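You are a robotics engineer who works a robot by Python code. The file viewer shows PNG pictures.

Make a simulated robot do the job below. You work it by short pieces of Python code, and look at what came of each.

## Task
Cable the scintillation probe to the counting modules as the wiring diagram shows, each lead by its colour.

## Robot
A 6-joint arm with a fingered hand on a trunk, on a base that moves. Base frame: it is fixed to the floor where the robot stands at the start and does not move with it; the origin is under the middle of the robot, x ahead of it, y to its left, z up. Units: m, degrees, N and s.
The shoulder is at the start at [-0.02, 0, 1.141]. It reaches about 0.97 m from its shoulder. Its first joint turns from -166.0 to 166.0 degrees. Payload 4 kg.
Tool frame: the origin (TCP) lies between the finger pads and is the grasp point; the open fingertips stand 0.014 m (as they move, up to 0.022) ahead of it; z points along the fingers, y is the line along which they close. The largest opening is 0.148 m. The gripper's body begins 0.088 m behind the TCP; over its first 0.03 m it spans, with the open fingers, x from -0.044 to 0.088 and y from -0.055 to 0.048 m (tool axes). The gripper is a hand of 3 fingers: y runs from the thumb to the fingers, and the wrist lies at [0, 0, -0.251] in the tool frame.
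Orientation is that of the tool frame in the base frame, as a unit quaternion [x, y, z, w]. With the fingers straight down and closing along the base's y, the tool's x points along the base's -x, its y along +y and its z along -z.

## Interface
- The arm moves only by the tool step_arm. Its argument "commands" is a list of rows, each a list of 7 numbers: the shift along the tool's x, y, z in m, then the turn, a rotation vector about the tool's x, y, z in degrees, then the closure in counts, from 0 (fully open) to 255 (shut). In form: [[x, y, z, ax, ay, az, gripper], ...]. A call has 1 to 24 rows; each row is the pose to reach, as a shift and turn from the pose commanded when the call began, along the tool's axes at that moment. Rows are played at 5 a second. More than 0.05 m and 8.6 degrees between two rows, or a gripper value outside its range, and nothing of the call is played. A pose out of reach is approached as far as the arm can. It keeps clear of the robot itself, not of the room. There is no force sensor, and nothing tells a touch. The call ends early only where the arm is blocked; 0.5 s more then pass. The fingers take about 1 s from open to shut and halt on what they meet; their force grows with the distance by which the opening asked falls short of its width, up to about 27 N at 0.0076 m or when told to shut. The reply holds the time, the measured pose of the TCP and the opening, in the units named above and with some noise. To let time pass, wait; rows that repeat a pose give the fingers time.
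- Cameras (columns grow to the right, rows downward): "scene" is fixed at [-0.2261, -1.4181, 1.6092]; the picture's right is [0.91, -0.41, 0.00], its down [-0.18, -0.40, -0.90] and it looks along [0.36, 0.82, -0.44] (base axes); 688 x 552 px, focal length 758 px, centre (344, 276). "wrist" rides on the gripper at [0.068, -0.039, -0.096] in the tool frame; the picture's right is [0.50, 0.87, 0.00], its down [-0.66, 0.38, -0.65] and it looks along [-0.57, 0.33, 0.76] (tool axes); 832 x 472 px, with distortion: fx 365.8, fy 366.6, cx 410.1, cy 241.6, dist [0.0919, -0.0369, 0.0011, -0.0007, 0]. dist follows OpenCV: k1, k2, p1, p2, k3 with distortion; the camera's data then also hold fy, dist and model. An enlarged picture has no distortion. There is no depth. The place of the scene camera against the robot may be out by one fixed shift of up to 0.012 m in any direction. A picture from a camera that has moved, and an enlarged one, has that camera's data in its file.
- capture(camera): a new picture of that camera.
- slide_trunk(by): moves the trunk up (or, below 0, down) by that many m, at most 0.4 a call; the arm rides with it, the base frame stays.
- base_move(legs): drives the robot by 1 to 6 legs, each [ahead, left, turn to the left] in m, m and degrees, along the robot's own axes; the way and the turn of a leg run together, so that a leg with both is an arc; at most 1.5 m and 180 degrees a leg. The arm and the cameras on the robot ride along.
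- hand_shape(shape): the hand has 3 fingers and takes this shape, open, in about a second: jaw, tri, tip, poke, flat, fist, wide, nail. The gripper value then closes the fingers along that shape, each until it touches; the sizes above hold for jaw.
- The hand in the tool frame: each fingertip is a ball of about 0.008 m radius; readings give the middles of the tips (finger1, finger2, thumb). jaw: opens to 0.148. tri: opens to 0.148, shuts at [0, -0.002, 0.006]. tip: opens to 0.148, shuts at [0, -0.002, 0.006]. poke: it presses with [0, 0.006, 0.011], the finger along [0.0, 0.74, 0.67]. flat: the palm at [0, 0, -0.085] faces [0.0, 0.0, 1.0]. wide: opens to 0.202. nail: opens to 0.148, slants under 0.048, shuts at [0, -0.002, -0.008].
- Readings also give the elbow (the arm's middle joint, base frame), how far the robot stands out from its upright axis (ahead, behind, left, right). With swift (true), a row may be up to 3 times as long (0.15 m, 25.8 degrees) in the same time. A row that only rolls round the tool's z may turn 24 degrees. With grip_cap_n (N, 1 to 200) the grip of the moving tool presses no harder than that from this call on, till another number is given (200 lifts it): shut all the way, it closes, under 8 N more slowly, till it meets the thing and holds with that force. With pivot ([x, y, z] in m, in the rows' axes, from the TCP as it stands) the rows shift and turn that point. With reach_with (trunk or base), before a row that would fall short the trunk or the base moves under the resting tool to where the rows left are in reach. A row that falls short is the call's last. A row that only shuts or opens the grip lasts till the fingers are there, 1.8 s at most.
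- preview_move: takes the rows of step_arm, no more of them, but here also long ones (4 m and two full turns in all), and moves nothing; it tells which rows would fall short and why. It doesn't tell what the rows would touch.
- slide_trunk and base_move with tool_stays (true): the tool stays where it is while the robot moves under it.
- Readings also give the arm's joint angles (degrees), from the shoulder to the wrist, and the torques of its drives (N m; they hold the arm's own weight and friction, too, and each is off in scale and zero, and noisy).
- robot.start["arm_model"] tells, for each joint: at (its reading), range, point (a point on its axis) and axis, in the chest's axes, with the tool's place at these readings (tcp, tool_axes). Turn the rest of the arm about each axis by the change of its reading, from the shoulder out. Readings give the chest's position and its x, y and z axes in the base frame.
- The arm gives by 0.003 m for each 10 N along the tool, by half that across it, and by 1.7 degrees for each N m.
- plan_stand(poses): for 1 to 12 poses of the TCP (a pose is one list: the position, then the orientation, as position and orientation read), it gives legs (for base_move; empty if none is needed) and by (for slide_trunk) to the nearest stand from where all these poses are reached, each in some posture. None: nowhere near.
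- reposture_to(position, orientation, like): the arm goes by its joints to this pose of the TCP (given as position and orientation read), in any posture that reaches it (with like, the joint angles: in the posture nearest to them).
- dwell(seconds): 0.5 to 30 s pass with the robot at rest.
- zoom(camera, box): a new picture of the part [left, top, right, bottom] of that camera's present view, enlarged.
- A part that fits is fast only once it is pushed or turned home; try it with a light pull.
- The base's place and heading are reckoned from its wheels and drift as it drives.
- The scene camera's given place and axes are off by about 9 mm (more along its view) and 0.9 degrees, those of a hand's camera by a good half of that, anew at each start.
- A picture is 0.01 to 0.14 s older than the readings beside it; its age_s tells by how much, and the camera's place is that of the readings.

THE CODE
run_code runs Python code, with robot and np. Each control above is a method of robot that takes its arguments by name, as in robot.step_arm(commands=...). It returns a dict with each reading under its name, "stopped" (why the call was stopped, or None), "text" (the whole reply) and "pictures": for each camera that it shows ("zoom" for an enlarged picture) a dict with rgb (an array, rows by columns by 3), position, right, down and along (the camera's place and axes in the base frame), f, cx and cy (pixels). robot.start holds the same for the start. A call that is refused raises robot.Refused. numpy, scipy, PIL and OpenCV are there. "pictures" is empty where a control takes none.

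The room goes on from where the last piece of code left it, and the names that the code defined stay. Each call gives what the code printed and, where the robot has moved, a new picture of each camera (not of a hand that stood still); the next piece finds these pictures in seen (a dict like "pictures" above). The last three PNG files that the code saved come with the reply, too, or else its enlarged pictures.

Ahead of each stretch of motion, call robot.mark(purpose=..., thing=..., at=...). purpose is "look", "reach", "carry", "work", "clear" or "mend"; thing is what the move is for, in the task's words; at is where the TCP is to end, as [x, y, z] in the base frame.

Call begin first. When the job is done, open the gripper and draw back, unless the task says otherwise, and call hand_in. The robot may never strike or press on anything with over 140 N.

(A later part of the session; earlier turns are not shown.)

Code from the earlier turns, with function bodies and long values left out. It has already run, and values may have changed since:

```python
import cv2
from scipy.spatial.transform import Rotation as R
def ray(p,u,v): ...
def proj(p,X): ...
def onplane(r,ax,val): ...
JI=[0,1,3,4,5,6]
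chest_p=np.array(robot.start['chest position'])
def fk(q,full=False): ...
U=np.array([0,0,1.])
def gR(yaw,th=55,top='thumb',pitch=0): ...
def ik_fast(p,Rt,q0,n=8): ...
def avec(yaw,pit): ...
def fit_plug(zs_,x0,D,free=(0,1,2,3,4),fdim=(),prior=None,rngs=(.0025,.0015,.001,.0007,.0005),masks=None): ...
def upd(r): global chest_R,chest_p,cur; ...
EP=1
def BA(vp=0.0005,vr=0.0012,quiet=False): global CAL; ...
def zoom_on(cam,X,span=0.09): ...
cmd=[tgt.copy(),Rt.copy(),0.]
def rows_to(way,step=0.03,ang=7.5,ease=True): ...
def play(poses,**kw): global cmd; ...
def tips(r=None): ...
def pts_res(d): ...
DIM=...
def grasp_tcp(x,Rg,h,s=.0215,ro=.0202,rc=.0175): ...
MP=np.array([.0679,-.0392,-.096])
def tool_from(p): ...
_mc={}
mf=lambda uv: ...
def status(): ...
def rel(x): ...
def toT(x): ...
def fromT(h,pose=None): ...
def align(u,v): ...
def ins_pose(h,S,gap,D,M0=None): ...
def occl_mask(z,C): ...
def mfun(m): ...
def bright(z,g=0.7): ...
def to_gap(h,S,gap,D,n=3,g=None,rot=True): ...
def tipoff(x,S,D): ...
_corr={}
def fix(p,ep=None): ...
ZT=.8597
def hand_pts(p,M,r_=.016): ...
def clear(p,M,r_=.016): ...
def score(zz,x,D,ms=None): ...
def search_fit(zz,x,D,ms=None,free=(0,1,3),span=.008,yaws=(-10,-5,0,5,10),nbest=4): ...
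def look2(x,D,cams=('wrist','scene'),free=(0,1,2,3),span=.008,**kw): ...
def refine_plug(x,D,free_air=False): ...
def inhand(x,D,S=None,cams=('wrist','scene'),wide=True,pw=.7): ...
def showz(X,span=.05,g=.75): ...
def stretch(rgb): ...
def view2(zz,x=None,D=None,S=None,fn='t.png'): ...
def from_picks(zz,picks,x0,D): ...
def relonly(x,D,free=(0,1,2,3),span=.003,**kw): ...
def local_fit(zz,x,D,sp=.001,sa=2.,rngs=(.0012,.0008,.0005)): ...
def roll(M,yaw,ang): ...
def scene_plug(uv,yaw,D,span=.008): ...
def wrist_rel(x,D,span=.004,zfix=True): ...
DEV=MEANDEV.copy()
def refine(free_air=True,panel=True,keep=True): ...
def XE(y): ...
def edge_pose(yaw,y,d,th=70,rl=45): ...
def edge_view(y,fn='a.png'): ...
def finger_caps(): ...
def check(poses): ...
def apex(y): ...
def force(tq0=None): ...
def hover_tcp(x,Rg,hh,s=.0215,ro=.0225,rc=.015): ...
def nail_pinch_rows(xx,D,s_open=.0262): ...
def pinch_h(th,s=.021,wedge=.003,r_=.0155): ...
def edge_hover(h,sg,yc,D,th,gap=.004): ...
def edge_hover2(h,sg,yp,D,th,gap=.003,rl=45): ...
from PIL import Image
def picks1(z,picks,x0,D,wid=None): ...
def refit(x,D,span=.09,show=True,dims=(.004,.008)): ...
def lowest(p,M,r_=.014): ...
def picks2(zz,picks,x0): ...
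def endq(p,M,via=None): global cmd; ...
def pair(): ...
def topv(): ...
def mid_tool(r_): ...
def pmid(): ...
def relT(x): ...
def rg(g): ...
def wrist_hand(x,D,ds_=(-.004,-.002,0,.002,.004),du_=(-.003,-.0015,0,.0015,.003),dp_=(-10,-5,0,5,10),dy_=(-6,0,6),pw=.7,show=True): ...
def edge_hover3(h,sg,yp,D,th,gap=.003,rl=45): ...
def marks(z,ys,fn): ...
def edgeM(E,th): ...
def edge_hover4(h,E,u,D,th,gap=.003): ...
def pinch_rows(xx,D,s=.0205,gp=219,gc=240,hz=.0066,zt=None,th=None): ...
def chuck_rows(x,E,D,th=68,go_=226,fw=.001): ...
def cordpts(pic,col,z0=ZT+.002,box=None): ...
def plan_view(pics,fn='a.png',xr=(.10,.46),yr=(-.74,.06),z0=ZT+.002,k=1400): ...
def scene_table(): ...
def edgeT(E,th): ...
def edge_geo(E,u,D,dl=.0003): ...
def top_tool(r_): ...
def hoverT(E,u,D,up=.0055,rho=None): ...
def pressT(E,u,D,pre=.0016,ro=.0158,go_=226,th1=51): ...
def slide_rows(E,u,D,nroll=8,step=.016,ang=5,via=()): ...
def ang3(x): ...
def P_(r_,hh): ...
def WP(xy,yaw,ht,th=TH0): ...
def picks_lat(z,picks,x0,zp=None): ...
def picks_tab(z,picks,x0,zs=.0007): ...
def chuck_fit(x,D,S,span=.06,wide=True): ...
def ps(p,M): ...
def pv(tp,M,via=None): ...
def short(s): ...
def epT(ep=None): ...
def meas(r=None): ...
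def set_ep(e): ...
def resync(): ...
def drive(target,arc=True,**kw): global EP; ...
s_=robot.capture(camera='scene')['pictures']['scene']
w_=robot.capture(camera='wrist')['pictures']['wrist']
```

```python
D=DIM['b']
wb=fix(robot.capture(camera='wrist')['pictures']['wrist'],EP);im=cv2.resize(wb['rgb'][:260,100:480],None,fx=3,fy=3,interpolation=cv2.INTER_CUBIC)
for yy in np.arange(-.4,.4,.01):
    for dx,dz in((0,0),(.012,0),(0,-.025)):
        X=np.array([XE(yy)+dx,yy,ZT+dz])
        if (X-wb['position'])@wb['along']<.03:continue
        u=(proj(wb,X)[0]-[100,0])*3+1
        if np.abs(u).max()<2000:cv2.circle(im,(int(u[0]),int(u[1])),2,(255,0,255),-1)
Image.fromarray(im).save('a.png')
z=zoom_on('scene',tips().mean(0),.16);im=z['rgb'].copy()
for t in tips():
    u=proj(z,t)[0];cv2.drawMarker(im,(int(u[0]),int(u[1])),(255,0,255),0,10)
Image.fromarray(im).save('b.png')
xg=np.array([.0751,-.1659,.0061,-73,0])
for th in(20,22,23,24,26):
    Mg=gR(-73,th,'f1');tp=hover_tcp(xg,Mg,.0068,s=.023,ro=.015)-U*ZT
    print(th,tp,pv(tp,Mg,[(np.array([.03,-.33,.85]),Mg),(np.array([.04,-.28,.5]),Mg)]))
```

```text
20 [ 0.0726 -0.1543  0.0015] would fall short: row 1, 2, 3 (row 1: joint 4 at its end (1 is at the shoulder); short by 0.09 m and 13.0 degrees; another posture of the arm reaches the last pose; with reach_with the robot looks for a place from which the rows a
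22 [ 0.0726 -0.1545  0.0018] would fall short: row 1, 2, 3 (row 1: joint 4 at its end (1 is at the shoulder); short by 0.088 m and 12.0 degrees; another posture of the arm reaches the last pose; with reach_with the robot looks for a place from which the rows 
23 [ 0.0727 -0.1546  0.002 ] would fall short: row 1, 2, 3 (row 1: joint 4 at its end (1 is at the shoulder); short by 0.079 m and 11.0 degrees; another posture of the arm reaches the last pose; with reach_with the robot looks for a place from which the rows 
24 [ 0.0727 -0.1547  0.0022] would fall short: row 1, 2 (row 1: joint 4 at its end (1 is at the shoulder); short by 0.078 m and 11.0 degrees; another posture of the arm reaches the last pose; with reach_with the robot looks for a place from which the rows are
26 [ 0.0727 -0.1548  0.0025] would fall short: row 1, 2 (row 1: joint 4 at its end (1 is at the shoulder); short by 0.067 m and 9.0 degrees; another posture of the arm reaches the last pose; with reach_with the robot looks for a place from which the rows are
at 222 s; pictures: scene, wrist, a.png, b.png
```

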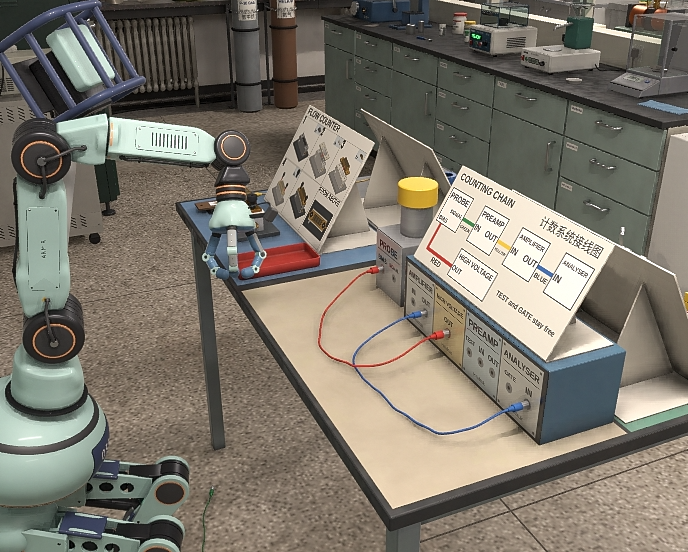

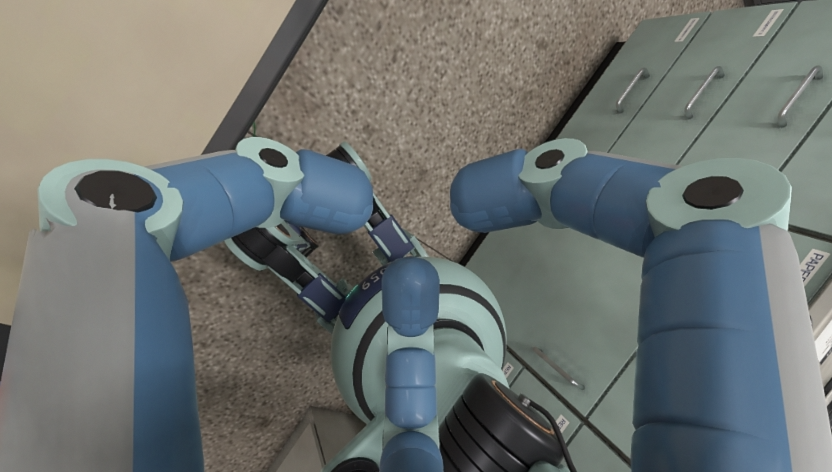

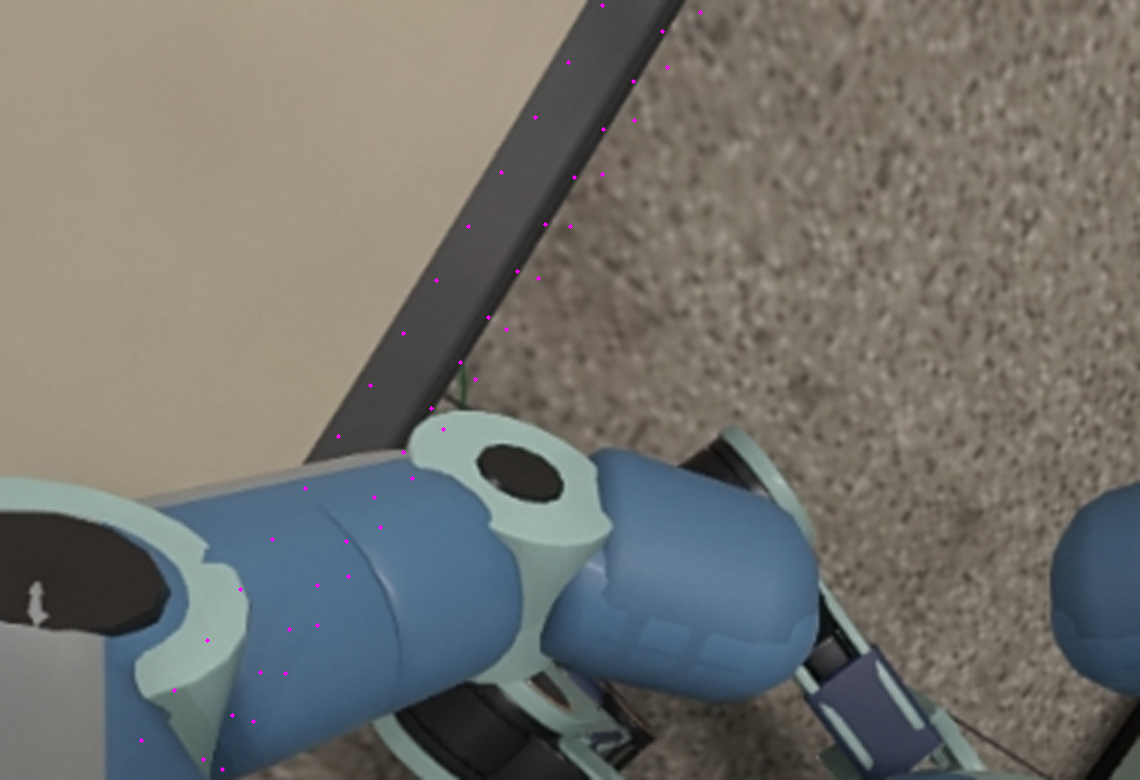

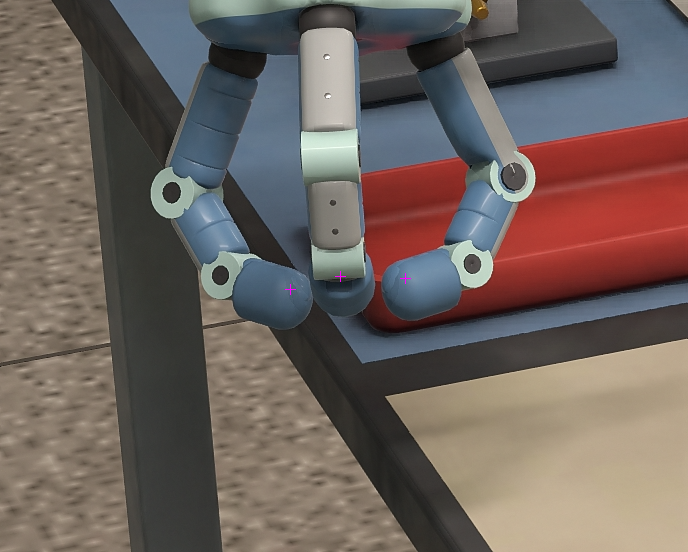

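```python
set_ep([-.001,0,0]) if False else None
def floor_pose(x,th,hh=.0068,s=.023,ro=.015):
    Mg=gR(x[3],th,'f1');return hover_tcp(x,Mg,hh,s=s,ro=ro)-U*ZT,Mg
for th in(20,23,26,30):
    tp,Mg=floor_pose(xg,th)
    for q0 in([0,110,0,40,90,-20,-12],[0,110,0,40,140,-40,-12],[0,110,0,40,-90,20,150]):
        q,e=ik_fast(tp,Mg,q0,40);print(th,np.round(q,1),round(e,4))
def seg_box(a,b,lo=(.147,-.72,.76),hi=(1,.61,.86)):
    t=np.linspace(0,1,40)[:,None];P=a+(b-a)*t
    return np.linalg.norm(np.maximum(0,np.maximum(np.array(lo)-P,P-np.array(hi))),axis=1).min()
def arm_clear(q):
    p,M,P=fk(q,True);o={'up':seg_box(P[1],P[2])-.06,'elb':seg_box(P[2],P[2])-.085,'fore':seg_box(P[2],P[4])-.055,'wr':seg_box(P[4],P[4])-.06,'hand':seg_box(P[4],p-M[:,2]*.09)-.05}
    H=hand_pts(p,M,.022);o['fing']=min(seg_box(c,c)-rr for k,v in H.items() for c,rr in v if k not in('palm','wrist'))
    return {k:int(v*1e3) for k,v in o.items()}
print(fk(np.array(cur['joint angles']),True)[2]);print(arm_clear(np.array(cur['joint angles'])))
tp,Mg=floor_pose(xg,23);q,e=ik_fast(tp,Mg,[0,110,0,40,90,-20,-12],40);print(fk(q,True)[2],arm_clear(q))
```

```text
20 [  5.2 116.2   0.   48.   52.  -17.8  58. ] 0.0
20 [   5.2  116.2    0.    47.9  412.1  -17.8 -302. ] 0.0
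20 [   5.2  116.2    0.    47.9 -127.9   17.8  238. ] 0.0
23 [  4.  117.    0.   47.8  52.1 -21.5  59.1] 0.0001
23 [   4.   117.     0.    47.8  412.1  -21.5 -300.9] 0.0
23 [   4.   117.     0.    47.8 -127.8   21.5  239.1] 0.0001
26 [  2.8 118.    0.   47.2  52.9 -25.   59.5] 0.0
26 [   2.8  118.     0.    47.2  412.9  -25.  -300.5] 0.0
26 [   2.8  118.     0.    47.2 -127.    25.   239.5] 0.0
30 [  1.2 119.7   0.   45.7  54.6 -29.4  59.3] 0.0001
30 [   1.2  119.7    0.    45.6  594.7   29.4 -480.7] 0.0
30 [   1.2  119.7    0.    45.6 -125.3   29.4  239.3] 0.0
[[-0.2722  0.0734  0.6892]
 [-0.2336  0.061   0.8517]
 [-0.1966  0.0367  1.2255]
 [-0.0808  0.0267  1.239 ]
 [ 0.1483  0.0112  1.1889]
 [ 0.1379 -0.0223  1.1283]]
{'up': 317, 'elb': 416, 'fore': 273, 'wr': 268, 'hand': 141, 'fing': 93}
[[-0.2722  0.0734  0.6892]
 [-0.2336  0.061   0.8517]
 [ 0.0041 -0.0387  0.5776]
 [ 0.0409 -0.0553  0.4678]
 [ 0.044  -0.0609  0.2328]
 [ 0.052  -0.087   0.1684]] {'up': 167, 'elb': 146, 'fore': 176, 'wr': 477, 'hand': 487, 'fing': 623}
at 222 s; pictures: none, as the robot has not moved
```

```python
s0=robot.start['pictures']['scene'];s_=fix(robot.capture(camera='scene')['pictures']['scene'],EP)
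im=s_['rgb'].copy();P=fk(np.array(cur['joint angles']),True)[2]
for u in proj(s_,P):cv2.circle(im,(int(u[0]),int(u[1])),3,(255,0,255),-1)
Image.fromarray(np.hstack([s0['rgb'],im])).save('a.png')
z=robot.zoom(camera='scene',box=[0,0,260,210])['pictures']['zoom'];Image.fromarray(z['rgb']).save('b.png')
print({k:v for k,v in robot.start.items() if k not in('text','pictures','arm_model')})
```

```text
{'stopped': None, 'clock': 0.0, 'position': [0.0954, -0.416, 1.1742], 'orientation': [0.0, 1.0, 0.0, 0.0], 'grip_width': 0.148, 'shape': 'jaw', 'fingertips': [[0.0714, 0.0406, 0.0063], [-0.071, 0.0409, 0.0058], [-0.0008, -0.0827, 0.0065]], 'joint angles': [79.0, 6.9, 0.0, 101.3, 6.9, 70.6, -171.2], 'joint torques': [2.14, -9.18, -0.12, -8.26, -0.12, -0.04, -0.09], 'elbow': [0.0378, -0.0815, 1.5044], 'trunk travel left (down, up)': [-0.289, 0.028], 'robot x, y, heading': [-0.0045, -0.0006, -0.2], 'stands out': [0.26, 0.267, 0.35, 0.506], 'chest position': [-0.0492, -0.0002, 1.1442], 'chest axes': [[0.9933, 0.0, -0.1157], [0.0, 1.0, 0.0], [0.1157, 0.0, 0.9933]]}
at 222 s; pictures: a.png, b.png
```

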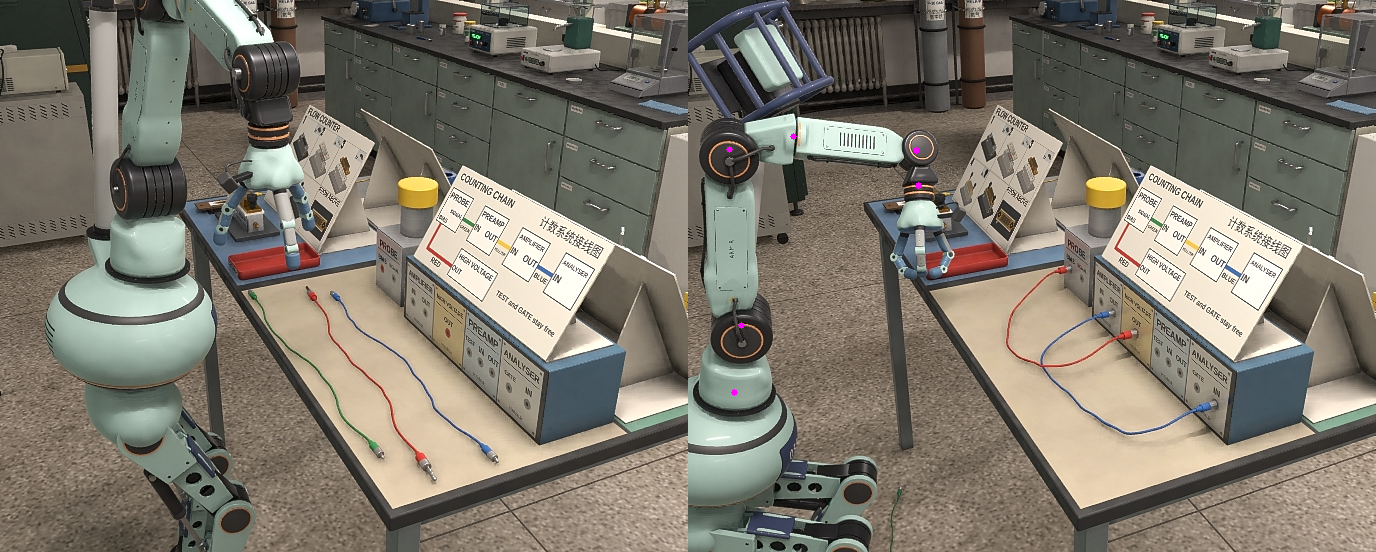

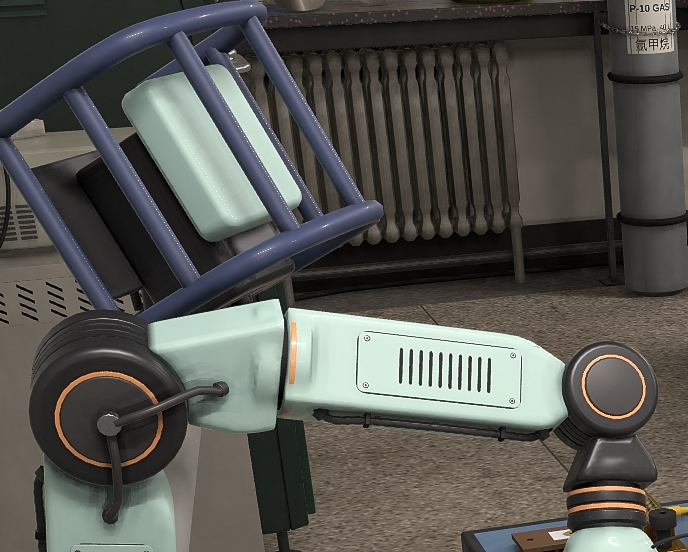

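```python
from scipy.interpolate import CubicSpline
def wpose(az,r,zw,rel,th):
    c=chest_p[:2]+np.array([-.011,.0035]);w=np.r_[c+r*avec(az,0)[:2],zw];M=gR(az+rel,th,'f1');return w+M[:,2]*.251,M
def path_report(poses,every=2):
    q=np.array(cur['joint angles']);worst={}
    for i,(p,M,g) in enumerate(poses):
        q,e=ik_fast(p,M,q,15);c=arm_clear(q)
        for k,v in c.items():worst[k]=min(worst.get(k,9999),v)
        if i%every==0 or i==len(poses)-1:print(i,np.round(p,3),np.round(q[JI]),round(e,4),c)
    print('worst',worst)
def preview(poses,k=1):
    p0,R0,_=cmd;P=poses[k-1::k]
    if P[-1] is not poses[-1]:P=P+[poses[-1]]
    rows=[np.r_[R0.T@(p-p0),np.degrees(R.from_matrix(R0.T@M).as_rotvec()),g].tolist() for p,M,g in P]
    print(len(rows),robot.preview_move(commands=rows)['text'][:600])
th_f=23
tph,Mg=floor_pose(xg,th_f,hh=.045,ro=.0225)
way=[wpose(-26,.41,1.16,-85,29)+(205,),wpose(-40,.41,1.02,-72,28)+(205,),wpose(-46,.42,.80,-60,26)+(205,),wpose(-46,.41,.58,-50,24)+(205,),wpose(-37,.37,.40,-45,23)+(205,),(tph,Mg,205)]
rows=rows_to(way,step=.048,ang=8);print(len(rows));path_report(rows);preview(rows,2)
```

```text
26
0 [ 0.093 -0.147  0.967] [ -5. -15. 104. 149. -81. -18.] 0.0 {'up': 318, 'elb': 422, 'fore': 269, 'wr': 264, 'hand': 138, 'fing': 92}
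2 [ 0.058 -0.211  0.945] [ 10. -15. 108. 152. -72. -28.] 0.0 {'up': 318, 'elb': 421, 'fore': 252, 'wr': 247, 'hand': 129, 'fing': 88}
4 [ 0.025 -0.258  0.898] [ 21. -13. 115. 154. -60. -34.] 0.0 {'up': 316, 'elb': 408, 'fore': 214, 'wr': 209, 'hand': 107, 'fing': 76}
6 [-0.    -0.294  0.817] [ 28.  -7. 122. 152. -45. -33.] 0.0 {'up': 309, 'elb': 381, 'fore': 150, 'wr': 145, 'hand': 86, 'fing': 79}
8 [-0.007 -0.315  0.733] [ 30.   3. 127. 144. -31. -26.] 0.0 {'up': 296, 'elb': 343, 'fore': 93, 'wr': 88, 'hand': 78, 'fing': 57}
10 [-0.01  -0.331  0.641] [ 31.  16. 128. 123. -19.  -6.] 0.0 {'up': 270, 'elb': 284, 'fore': 67, 'wr': 62, 'hand': 72, 'fing': 61}
12 [-0.011 -0.334  0.546] [ 31.  30. 127.  78. -15.  38.] 0.0 {'up': 225, 'elb': 209, 'fore': 74, 'wr': 69, 'hand': 79, 'fing': 114}
14 [-0.006 -0.331  0.451] [ 29.  45. 122.  45. -19.  70.] 0.0 {'up': 149, 'elb': 124, 'fore': 78, 'wr': 96, 'hand': 106, 'fing': 194}
16 [ 0.001 -0.324  0.36 ] [ 27.  59. 114.  33. -24.  80.] 0.0 {'up': 74, 'elb': 49, 'fore': 61, 'wr': 157, 'hand': 167, 'fing': 276}
18 [ 0.013 -0.303  0.277] [ 24.  71. 105.  27. -27.  84.] 0.0 {'up': 38, 'elb': 13, 'fore': 43, 'wr': 226, 'hand': 236, 'fing': 355}
20 [ 0.029 -0.264  0.201] [ 19.  83.  95.  27. -29.  84.] 0.0 {'up': 26, 'elb': 1, 'fore': 31, 'wr': 292, 'hand': 302, 'fing': 427}
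22 [ 0.046 -0.224  0.132] [ 14.  93.  84.  29. -29.  81.] 0.0 {'up': 39, 'elb': 14, 'fore': 44, 'wr': 354, 'hand': 364, 'fing': 494}
24 [ 0.063 -0.179  0.071] [  7. 103.  71.  36. -27.  76.] 0.0 {'up': 86, 'elb': 61, 'fore': 91, 'wr': 411, 'hand': 421, 'fing': 555}
25 [ 0.073 -0.155  0.042] [  4. 108.  63.  41. -26.  71.] 0.0 {'up': 115, 'elb': 91, 'fore': 121, 'wr': 438, 'hand': 448, 'fing': 583}
worst {'up': 26, 'elb': 1, 'fore': 31, 'wr': 62, 'hand': 72, 'fing': 57}
13 every row is in reach
fingertips at the last pose, as now bent (base frame): [[0.076, -0.171, 0.058], [0.048, -0.147, 0.045], [0.085, -0.136, 0.046]]
at 222 s; pictures: scene, wrist
```

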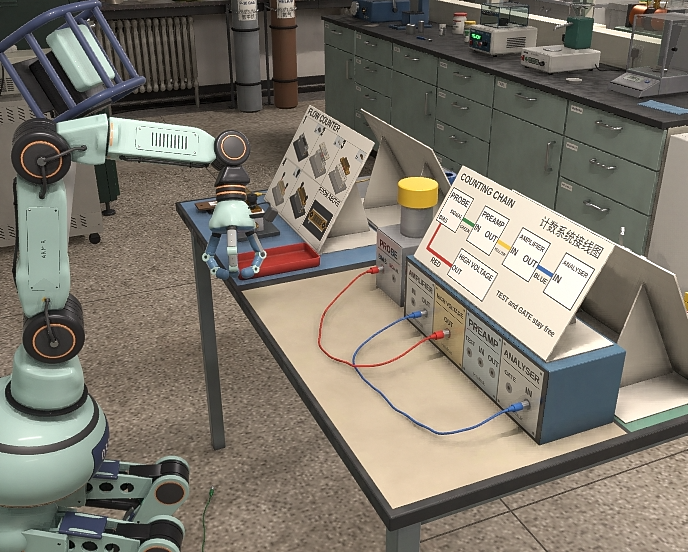

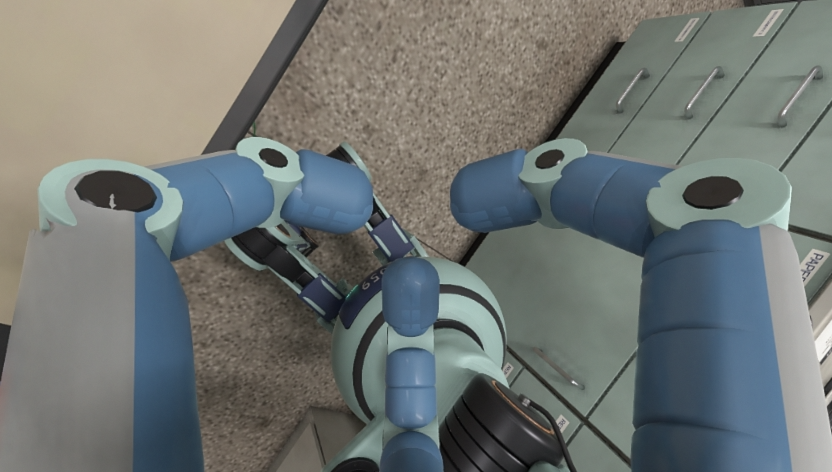

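```python
way=[wpose(-26,.41,1.16,-85,29)+(205,),wpose(-41,.41,1.02,-74,28)+(205,),wpose(-48,.41,.80,-68,27)+(205,),wpose(-51,.39,.58,-56,25)+(205,),wpose(-47,.36,.40,-45,23)+(205,),wpose(-34,.34,.31,-48,23)+(205,),(tph,Mg,205)]
rows=rows_to(way,step=.048,ang=8);print(len(rows));path_report(rows,1);preview(rows,2)
way_down=way
```

```text
27
0 [ 0.094 -0.147  0.967] [ -5. -15. 104. 149. -81. -18.] 0.0 {'up': 318, 'elb': 422, 'fore': 269, 'wr': 264, 'hand': 138, 'fing': 92}
1 [ 0.076 -0.182  0.957] [  3. -15. 106. 150. -77. -23.] 0.0 {'up': 318, 'elb': 423, 'fore': 262, 'wr': 257, 'hand': 134, 'fing': 91}
2 [ 0.058 -0.212  0.945] [ 10. -15. 108. 152. -72. -28.] 0.0 {'up': 318, 'elb': 420, 'fore': 252, 'wr': 247, 'hand': 129, 'fing': 88}
3 [ 0.041 -0.236  0.928] [ 16. -15. 111. 153. -67. -31.] 0.0 {'up': 317, 'elb': 416, 'fore': 238, 'wr': 233, 'hand': 122, 'fing': 86}
4 [ 0.024 -0.259  0.899] [ 21. -13. 114. 154. -61. -33.] 0.0 {'up': 316, 'elb': 407, 'fore': 215, 'wr': 210, 'hand': 108, 'fing': 78}
5 [ 0.008 -0.28   0.861] [ 25. -11. 118. 154. -53. -34.] 0.0 {'up': 313, 'elb': 396, 'fore': 185, 'wr': 180, 'hand': 96, 'fing': 74}
6 [-0.007 -0.296  0.82 ] [ 28.  -7. 122. 152. -46. -32.] 0.0 {'up': 309, 'elb': 382, 'fore': 154, 'wr': 149, 'hand': 91, 'fing': 85}
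7 [-0.017 -0.307  0.781] [ 30.  -3. 125. 150. -39. -29.] 0.0 {'up': 305, 'elb': 366, 'fore': 127, 'wr': 122, 'hand': 92, 'fing': 76}
8 [-0.026 -0.316  0.739] [ 32.   2. 127. 145. -33. -24.] 0.0 {'up': 298, 'elb': 347, 'fore': 104, 'wr': 99, 'hand': 92, 'fing': 78}
9 [-0.034 -0.324  0.694] [ 33.   8. 129. 137. -26. -16.] 0.0001 {'up': 288, 'elb': 323, 'fore': 87, 'wr': 82, 'hand': 90, 'fing': 87}
10 [-0.041 -0.33   0.647] [ 33.  15. 130. 125. -21.  -2.] 0.0 {'up': 275, 'elb': 293, 'fore': 83, 'wr': 78, 'hand': 88, 'fing': 94}
11 [-0.046 -0.333  0.6  ] [ 33.  22. 129. 108. -18.  16.] 0.0 {'up': 257, 'elb': 257, 'fore': 88, 'wr': 83, 'hand': 93, 'fing': 110}
12 [-0.05  -0.334  0.553] [ 33.  29. 129.  86. -17.  38.] 0.0 {'up': 233, 'elb': 219, 'fore': 93, 'wr': 88, 'hand': 98, 'fing': 138}
13 [-0.053 -0.333  0.506] [ 33.  37. 127.  64. -18.  59.] 0.0 {'up': 202, 'elb': 179, 'fore': 101, 'wr': 98, 'hand': 108, 'fing': 173}
14 [-0.055 -0.333  0.458] [ 33.  44. 125.  49. -20.  73.] 0.0 {'up': 162, 'elb': 137, 'fore': 99, 'wr': 119, 'hand': 129, 'fing': 212}
15 [-0.057 -0.332  0.411] [ 32.  52. 121.  40. -23.  81.] 0.0 {'up': 124, 'elb': 99, 'fore': 93, 'wr': 148, 'hand': 158, 'fing': 253}
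16 [-0.058 -0.331  0.365] [ 32.  59. 117.  35. -25.  86.] 0.0 {'up': 92, 'elb': 67, 'fore': 85, 'wr': 181, 'hand': 191, 'fing': 295}
17 [-0.057 -0.329  0.32 ] [ 32.  66. 112.  30. -27.  88.] 0.0 {'up': 72, 'elb': 47, 'fore': 77, 'wr': 216, 'hand': 226, 'fing': 335}
18 [-0.052 -0.321  0.274] [ 30.  73. 107.  27. -29.  89.] 0.0 {'up': 65, 'elb': 40, 'fore': 70, 'wr': 253, 'hand': 263, 'fing': 375}
19 [-0.045 -0.31   0.231] [ 28.  79. 101.  25. -30.  89.] 0.0 {'up': 63, 'elb': 38, 'fore': 68, 'wr': 288, 'hand': 298, 'fing': 413}
20 [-0.036 -0.297  0.191] [ 26.  85.  95.  24. -30.  88.] 0.0 {'up': 61, 'elb': 36, 'fore': 66, 'wr': 321, 'hand': 331, 'fing': 449}
21 [-0.026 -0.282  0.156] [ 24.  90.  90.  24. -30.  87.] 0.0 {'up': 64, 'elb': 39, 'fore': 69, 'wr': 350, 'hand': 360, 'fing': 480}
22 [-0.011 -0.26   0.125] [ 21.  95.  84.  26. -30.  86.] 0.0 {'up': 70, 'elb': 45, 'fore': 75, 'wr': 375, 'hand': 385, 'fing': 508}
23 [ 0.008 -0.235  0.097] [ 16.  99.  79.  29. -29.  83.] 0.0 {'up': 81, 'elb': 56, 'fore': 86, 'wr': 396, 'hand': 406, 'fing': 532}
24 [ 0.027 -0.209  0.075] [ 12. 103.  73.  33. -28.  80.] 0.0 {'up': 93, 'elb': 68, 'fore': 98, 'wr': 413, 'hand': 423, 'fing': 553}
25 [ 0.049 -0.182  0.056] [  8. 106.  68.  37. -27.  76.] 0.0 {'up': 105, 'elb': 80, 'fore': 110, 'wr': 427, 'hand': 437, 'fing': 570}
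26 [ 0.073 -0.155  0.042] [  4. 108.  63.  41. -26.  71.] 0.0 {'up': 115, 'elb': 91, 'fore': 121, 'wr': 438, 'hand': 448, 'fing': 583}
worst {'up': 61, 'elb': 36, 'fore': 66, 'wr': 78, 'hand': 88, 'fing': 74}
14 every row is in reach
fingertips at the last pose, as now bent (base frame): [[0.076, -0.171, 0.058], [0.048, -0.147, 0.045], [0.085, -0.136, 0.046]]
at 222 s; pictures: scene, wrist
```

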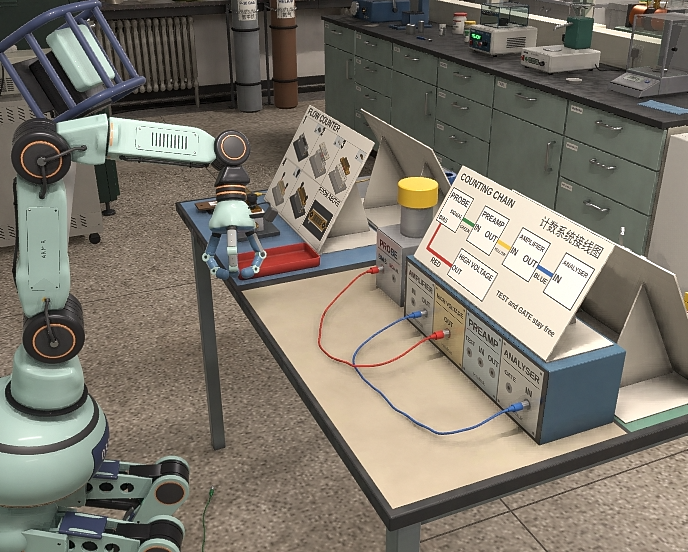

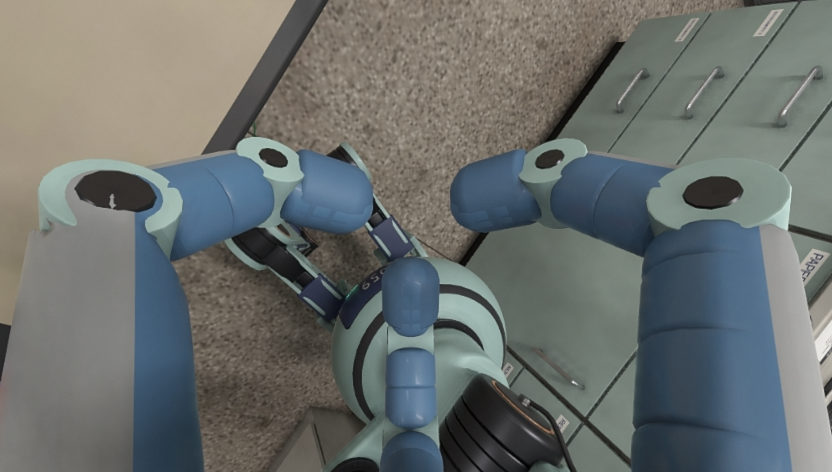

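```python
robot.mark(purpose='mend',thing='green lead on the floor',at=tph.tolist())
r=play(rows[:17]);print(cur['joint angles'],cur['chest position'],arm_clear(np.array(cur['joint angles'])))
rows_rest=rows[17:]
z=zoom_on('wrist',xg[:3],.3);Image.fromarray(z['rgb']).save('a.png');print(proj(z,xg[:3]))
```

```text
t 226.0 p [-0.0586 -0.3286  0.3645] err mm [-0.8  2.8 -0.4] deg [ 0.04 -0.11 -0.11] w 0.0288 stopped None
[32.1, 59.0, 0.0, 117.3, 34.3, -25.4, 86.1] [-0.2614, 0.0702, 0.859] {'up': 93, 'elb': 68, 'fore': 85, 'wr': 181, 'hand': 191, 'fing': 295}
[[145.7325 243.0843]]
at 226 s; pictures: scene, wrist, a.png
```

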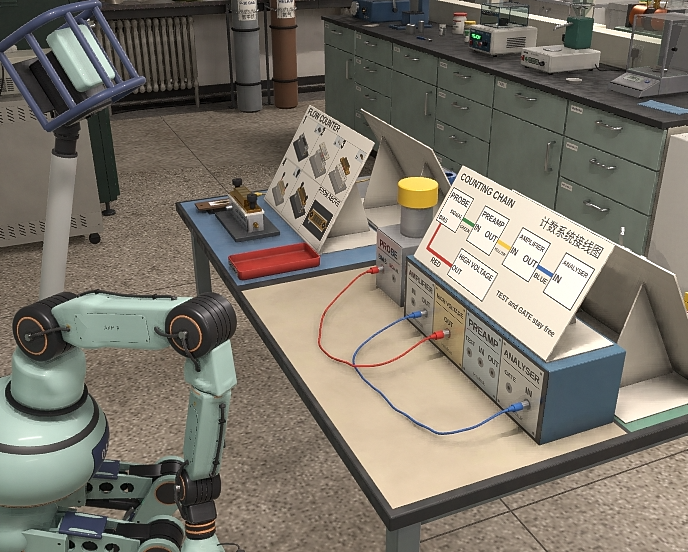

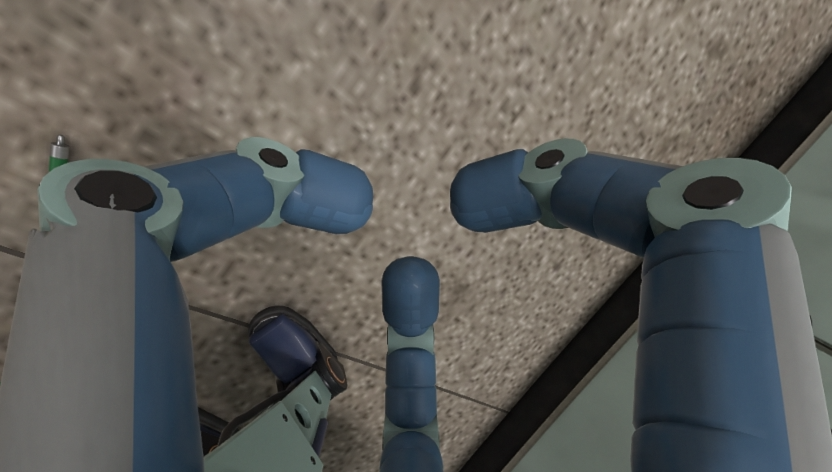

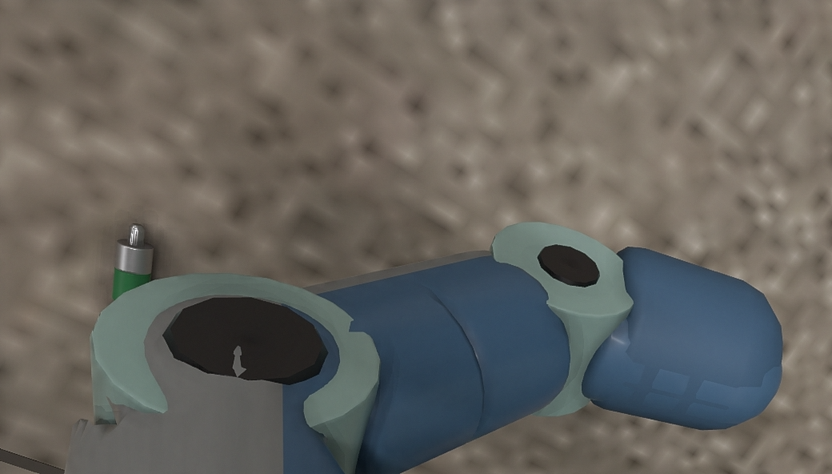

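```python
X=onplane(ray(z,135.5,246),2,.0061);X2=onplane(ray(z,131.5,290),2,.0061);print(X,np.degrees(np.arctan2(*(X-X2)[1::-1])))
xg=np.r_[X,-73,0]
tph,Mg=floor_pose(xg,th_f,hh=.028,ro=.0225)
way=[way_down[4],way_down[5],(tph+U*.012+np.array([-.012,-.016,0]),Mg,205),(tph,Mg,205)]
rows=rows_to(way,step=.04,ang=7.5);path_report(rows,3)
robot.mark(purpose='mend',thing='green lead on the floor',at=tph.tolist())
r=play(rows);print(cur['joint angles'])
zz=showz(xg[:3]-avec(*xg[3:])*.012,.09);view2(zz,xg,D)
```

```text
[ 0.0776 -0.1625  0.0061] -72.85533304120189
0 [-0.057 -0.33   0.329] [ 32.  65. 113.  31. -27.  88.] 0.0 {'up': 76, 'elb': 51, 'fore': 79, 'wr': 209, 'hand': 219, 'fing': 326}
3 [-0.043 -0.308  0.225] [ 28.  80. 100.  25. -30.  89.] 0.0 {'up': 63, 'elb': 38, 'fore': 68, 'wr': 293, 'hand': 303, 'fing': 418}
6 [-0.013 -0.264  0.13 ] [ 21.  94.  85.  26. -30.  86.] 0.0 {'up': 69, 'elb': 44, 'fore': 74, 'wr': 371, 'hand': 381, 'fing': 503}
9 [ 0.04  -0.194  0.06 ] [ 10. 105.  69.  35. -27.  77.] 0.0 {'up': 104, 'elb': 79, 'fore': 109, 'wr': 426, 'hand': 436, 'fing': 567}
11 [ 0.075 -0.151  0.025] [  4. 112.  57.  46. -24.  66.] 0.0 {'up': 136, 'elb': 112, 'fore': 142, 'wr': 454, 'hand': 464, 'fing': 600}
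worst {'up': 61, 'elb': 36, 'fore': 66, 'wr': 209, 'hand': 219, 'fing': 326}
t 228.9 p [ 0.0725 -0.1493  0.0253] err mm [-2.7  2.   0.6] deg [-0.17  0.17 -0.3 ] w 0.0288 stopped None
[3.4, 111.2, 0.0, 58.1, 45.7, -24.7, 67.1]
code51:10: RuntimeWarning: invalid value encountered in divide
  a=rgb.astype(float);lo,hi=np.percentile(a,1),np.percentile(a,99.5);return (255*np.clip((a-lo*.7)/(hi-lo*.7),0,1)**.85).astype(np.uint8)
code51:10: RuntimeWarning: invalid value encountered in cast
  a=rgb.astype(float);lo,hi=np.percentile(a,1),np.percentile(a,99.5);return (255*np.clip((a-lo*.7)/(hi-lo*.7),0,1)**.85).astype(np.uint8)
at 229 s; pictures: scene, wrist, t.png
```

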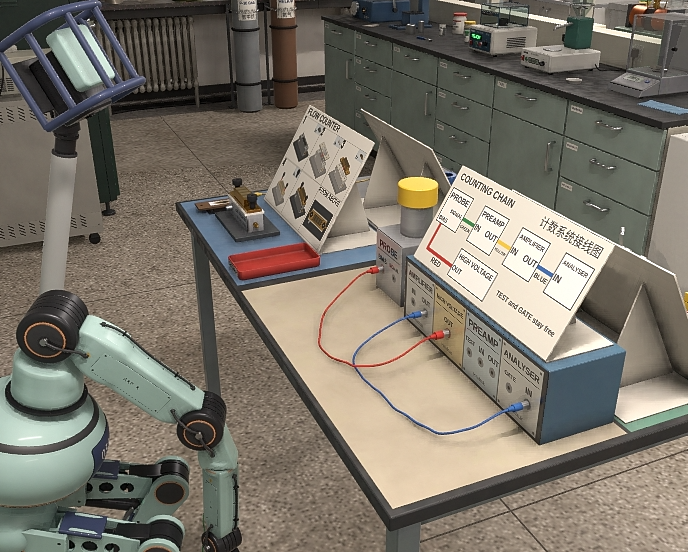

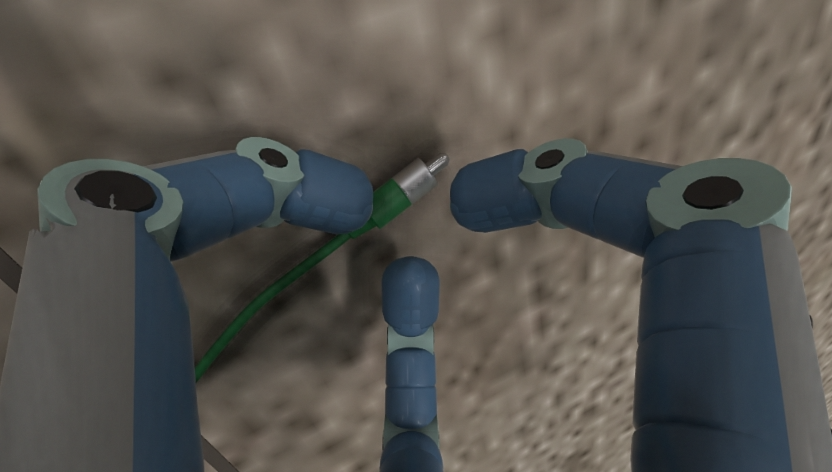

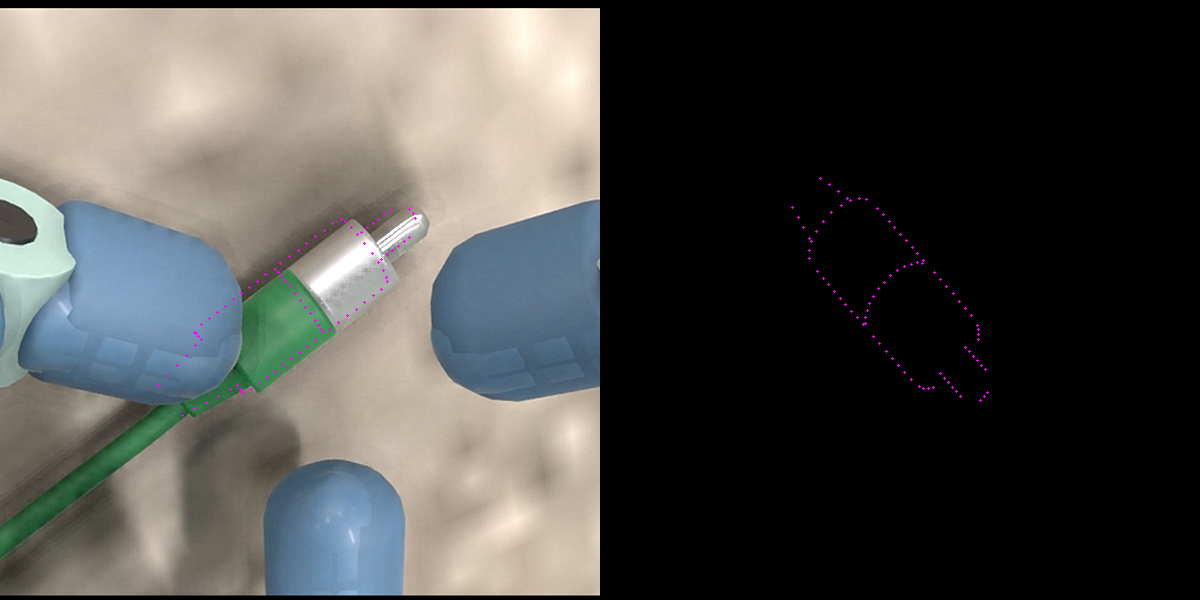

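```python
z=zz[0];ms=[mfun(occl_mask(z,xg[:3]-avec(*xg[3:])*.02))]
x1=search_fit([z],xg,D,ms,(0,1,3),span=.003,yaws=(-4,0,4))
x2,_,e=fit_plug([z],x1,D,(0,1,2,3),masks=ms,rngs=(.001,.0007,.0005));print('free z',x2,score([z],x2,D,ms))
rel(x1);view2([z,z],x1,D,fn='t.png');view2([z],x2,D,fn='a.png')
print('DEV now',meas()[0]-cmd[0]);status()
```

```text
fit [  0.0768  -0.1645   0.0061 -73.031    0.    ] score 0.239
free z [  0.0765  -0.1647   0.0051 -72.6657   0.    ] 0.23929214
  s 1.3 dist 35.3 up 35.3
  s -29.4 dist 28.6 up 21.6
  s -29.7 dist 30.2 up 23.2
DEV now [-0.0027  0.002   0.0006]
dev mm [-2.7  2.   0.6] deg [-0.17  0.17 -0.3 ] w 0.0288 tq [1.42, -12.44, 0.03, -1.34, -0.01, -0.6, -0.09]
 r [22.1 22.3 22. ] z [-8.1 -7.5 -9.3] world [[0.0766, -0.1659, 0.0414], [0.0503, -0.1418, 0.0277], [0.0866, -0.1304, 0.0293]]
at 229 s; pictures: t.png, a.png
```

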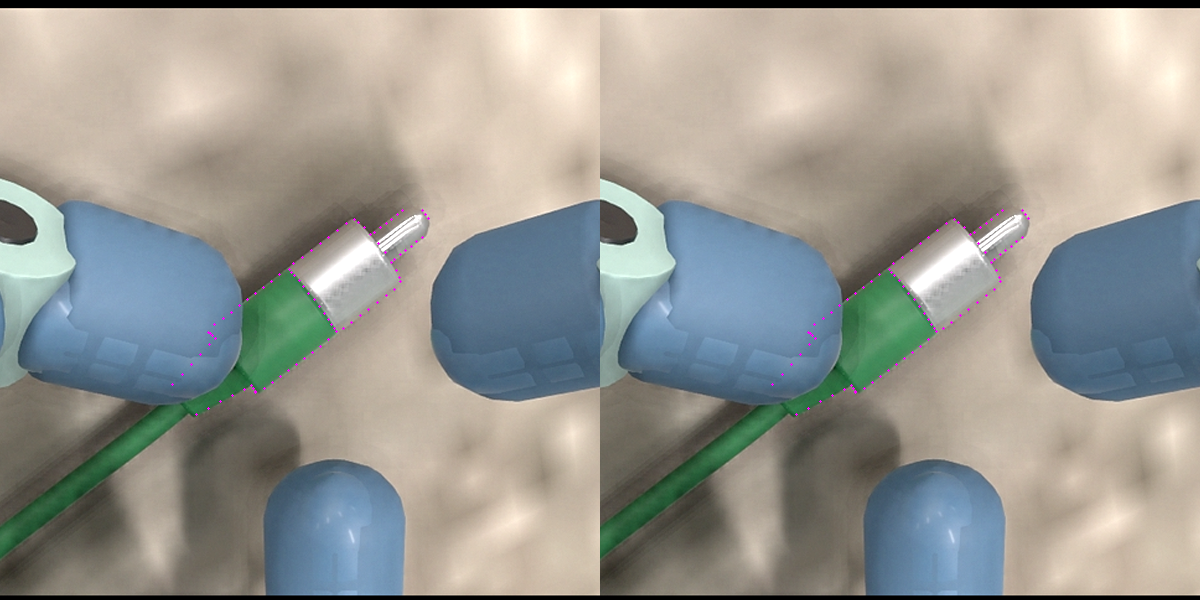

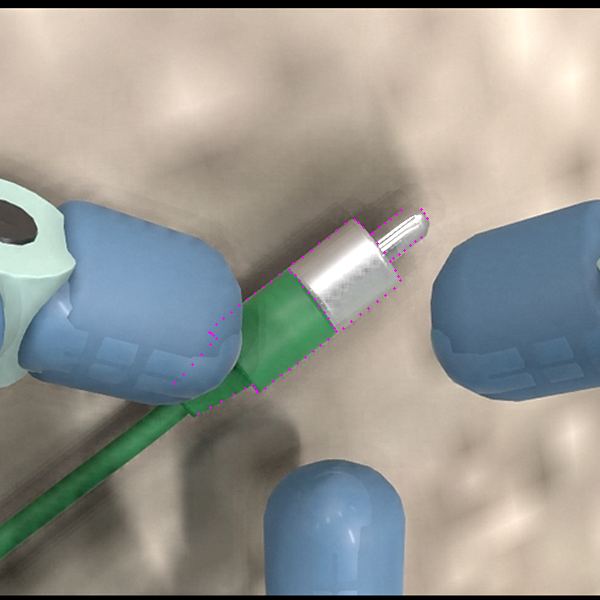

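```python
xg=x1.copy()
rows=pinch_rows(xg,D,s=.0215,hz=.0060,zt=0);preview(rows);path_report(rows,1)
for hz in(.005,.004):
    rr=pinch_rows(xg,D,s=.0215,hz=hz,zt=0);preview(rr)
```

```text
shift [  1.   -4.4 -24.2] yaw -0.0
6 every row is in reach
fingertips at the last pose, as now bent (base frame): [[0.079, -0.172, 0.017], [0.052, -0.148, 0.003], [0.089, -0.137, 0.005]]
0 [ 0.076 -0.156  0.017] [  4. 113.  54.  48. -23.  63.] 0.0 {'up': 147, 'elb': 124, 'fore': 154, 'wr': 461, 'hand': 471, 'fing': 608}
1 [ 0.076 -0.156  0.011] [  4. 115.  51.  50. -22.  61.] 0.0 {'up': 154, 'elb': 132, 'fore': 162, 'wr': 467, 'hand': 477, 'fing': 614}
2 [ 0.076 -0.156  0.006] [  4. 116.  49.  52. -21.  59.] 0.0 {'up': 163, 'elb': 141, 'fore': 171, 'wr': 473, 'hand': 483, 'fing': 620}
3 [ 0.076 -0.156  0.002] [  4. 117.  47.  54. -21.  57.] 0.0 {'up': 168, 'elb': 147, 'fore': 177, 'wr': 476, 'hand': 486, 'fing': 623}
4 [ 0.076 -0.156  0.001] [  4. 118.  46.  54. -21.  57.] 0.0 {'up': 170, 'elb': 150, 'fore': 180, 'wr': 477, 'hand': 487, 'fing': 625}
5 [ 0.076 -0.156  0.001] [  4. 118.  46.  54. -21.  57.] 0.0 {'up': 170, 'elb': 150, 'fore': 180, 'wr': 477, 'hand': 487, 'fing': 625}
worst {'up': 147, 'elb': 124, 'fore': 154, 'wr': 461, 'hand': 471, 'fing': 608}
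shift [  1.   -4.4 -25.2] yaw -0.0
6 every row is in reach
fingertips at the last pose, as now bent (base frame): [[0.079, -0.172, 0.016], [0.052, -0.148, 0.002], [0.089, -0.137, 0.004]]
shift [  1.   -4.4 -26.2] yaw -0.0
6 every row is in reach
fingertips at the last pose, as now bent (base frame): [[0.079, -0.172, 0.015], [0.052, -0.148, 0.002], [0.089, -0.137, 0.003]]
at 229 s; pictures: scene, wrist
```

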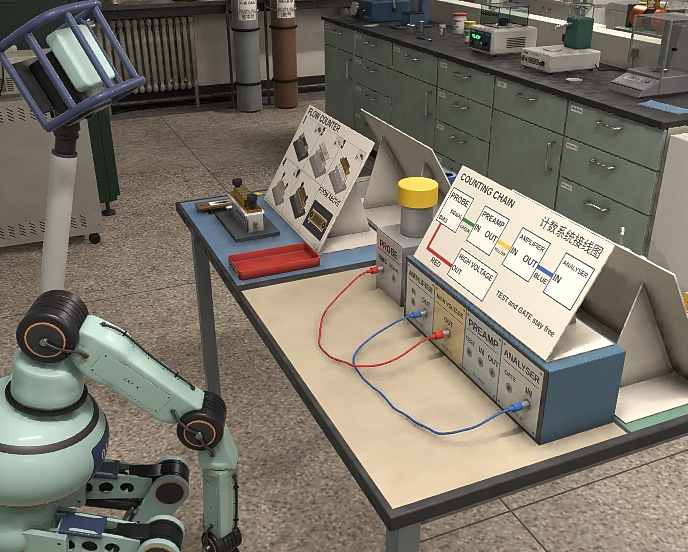

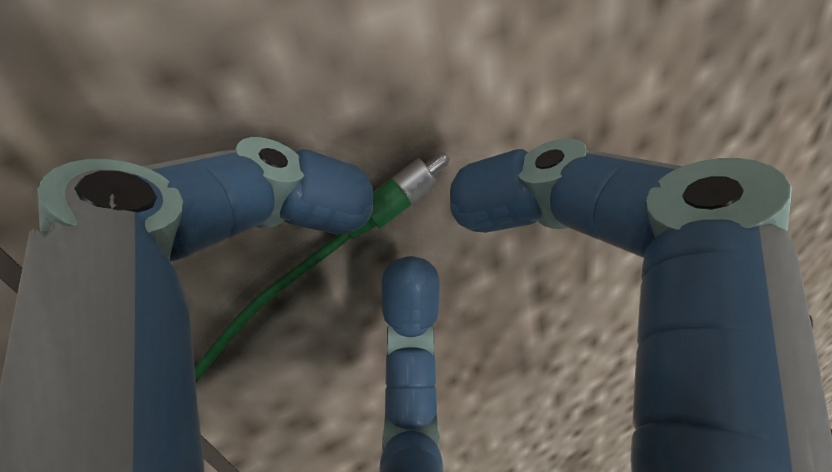

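```python
rows=pinch_rows(xg,D,s=.0215,hz=.0062,zt=0)
robot.mark(purpose='mend',thing='green lead on the floor',at=rows[-1][0].tolist())
r=play(rows,grip_cap_n=6);status();print(cur['joint angles'])
z=showz(xg[:3]-avec(*xg[3:])*.012,.07)[0];view2([z],xg,D);rel(xg)
```

```text
shift [  1.   -4.4 -24. ] yaw -0.0
t 230.3 p [ 0.0751 -0.1549  0.0022] err mm [-1.1  0.8  1.5] deg [-0.25 -0.12 -0.22] w 0.0215 stopped None
dev mm [-1.1  0.8  1.5] deg [-0.25 -0.12 -0.22] w 0.0215 tq [-0.25, -8.74, 0.06, -0.74, -0.19, 1.02, -0.05]
 r [17.4 15.  16.5] z [-10.3 -10.  -10.1] world [[0.078, -0.1665, 0.0185], [0.0593, -0.149, 0.0087], [0.0853, -0.1396, 0.0081]]
[4.0, 116.7, 0.0, 48.0, 52.9, -21.6, 58.6]
  s 2.2 dist 12.4 up 12.4
  s -20.0 dist 12.5 up 2.6
  s -21.4 dist 15.5 up 2.0
at 231 s; pictures: scene, wrist, t.png
```

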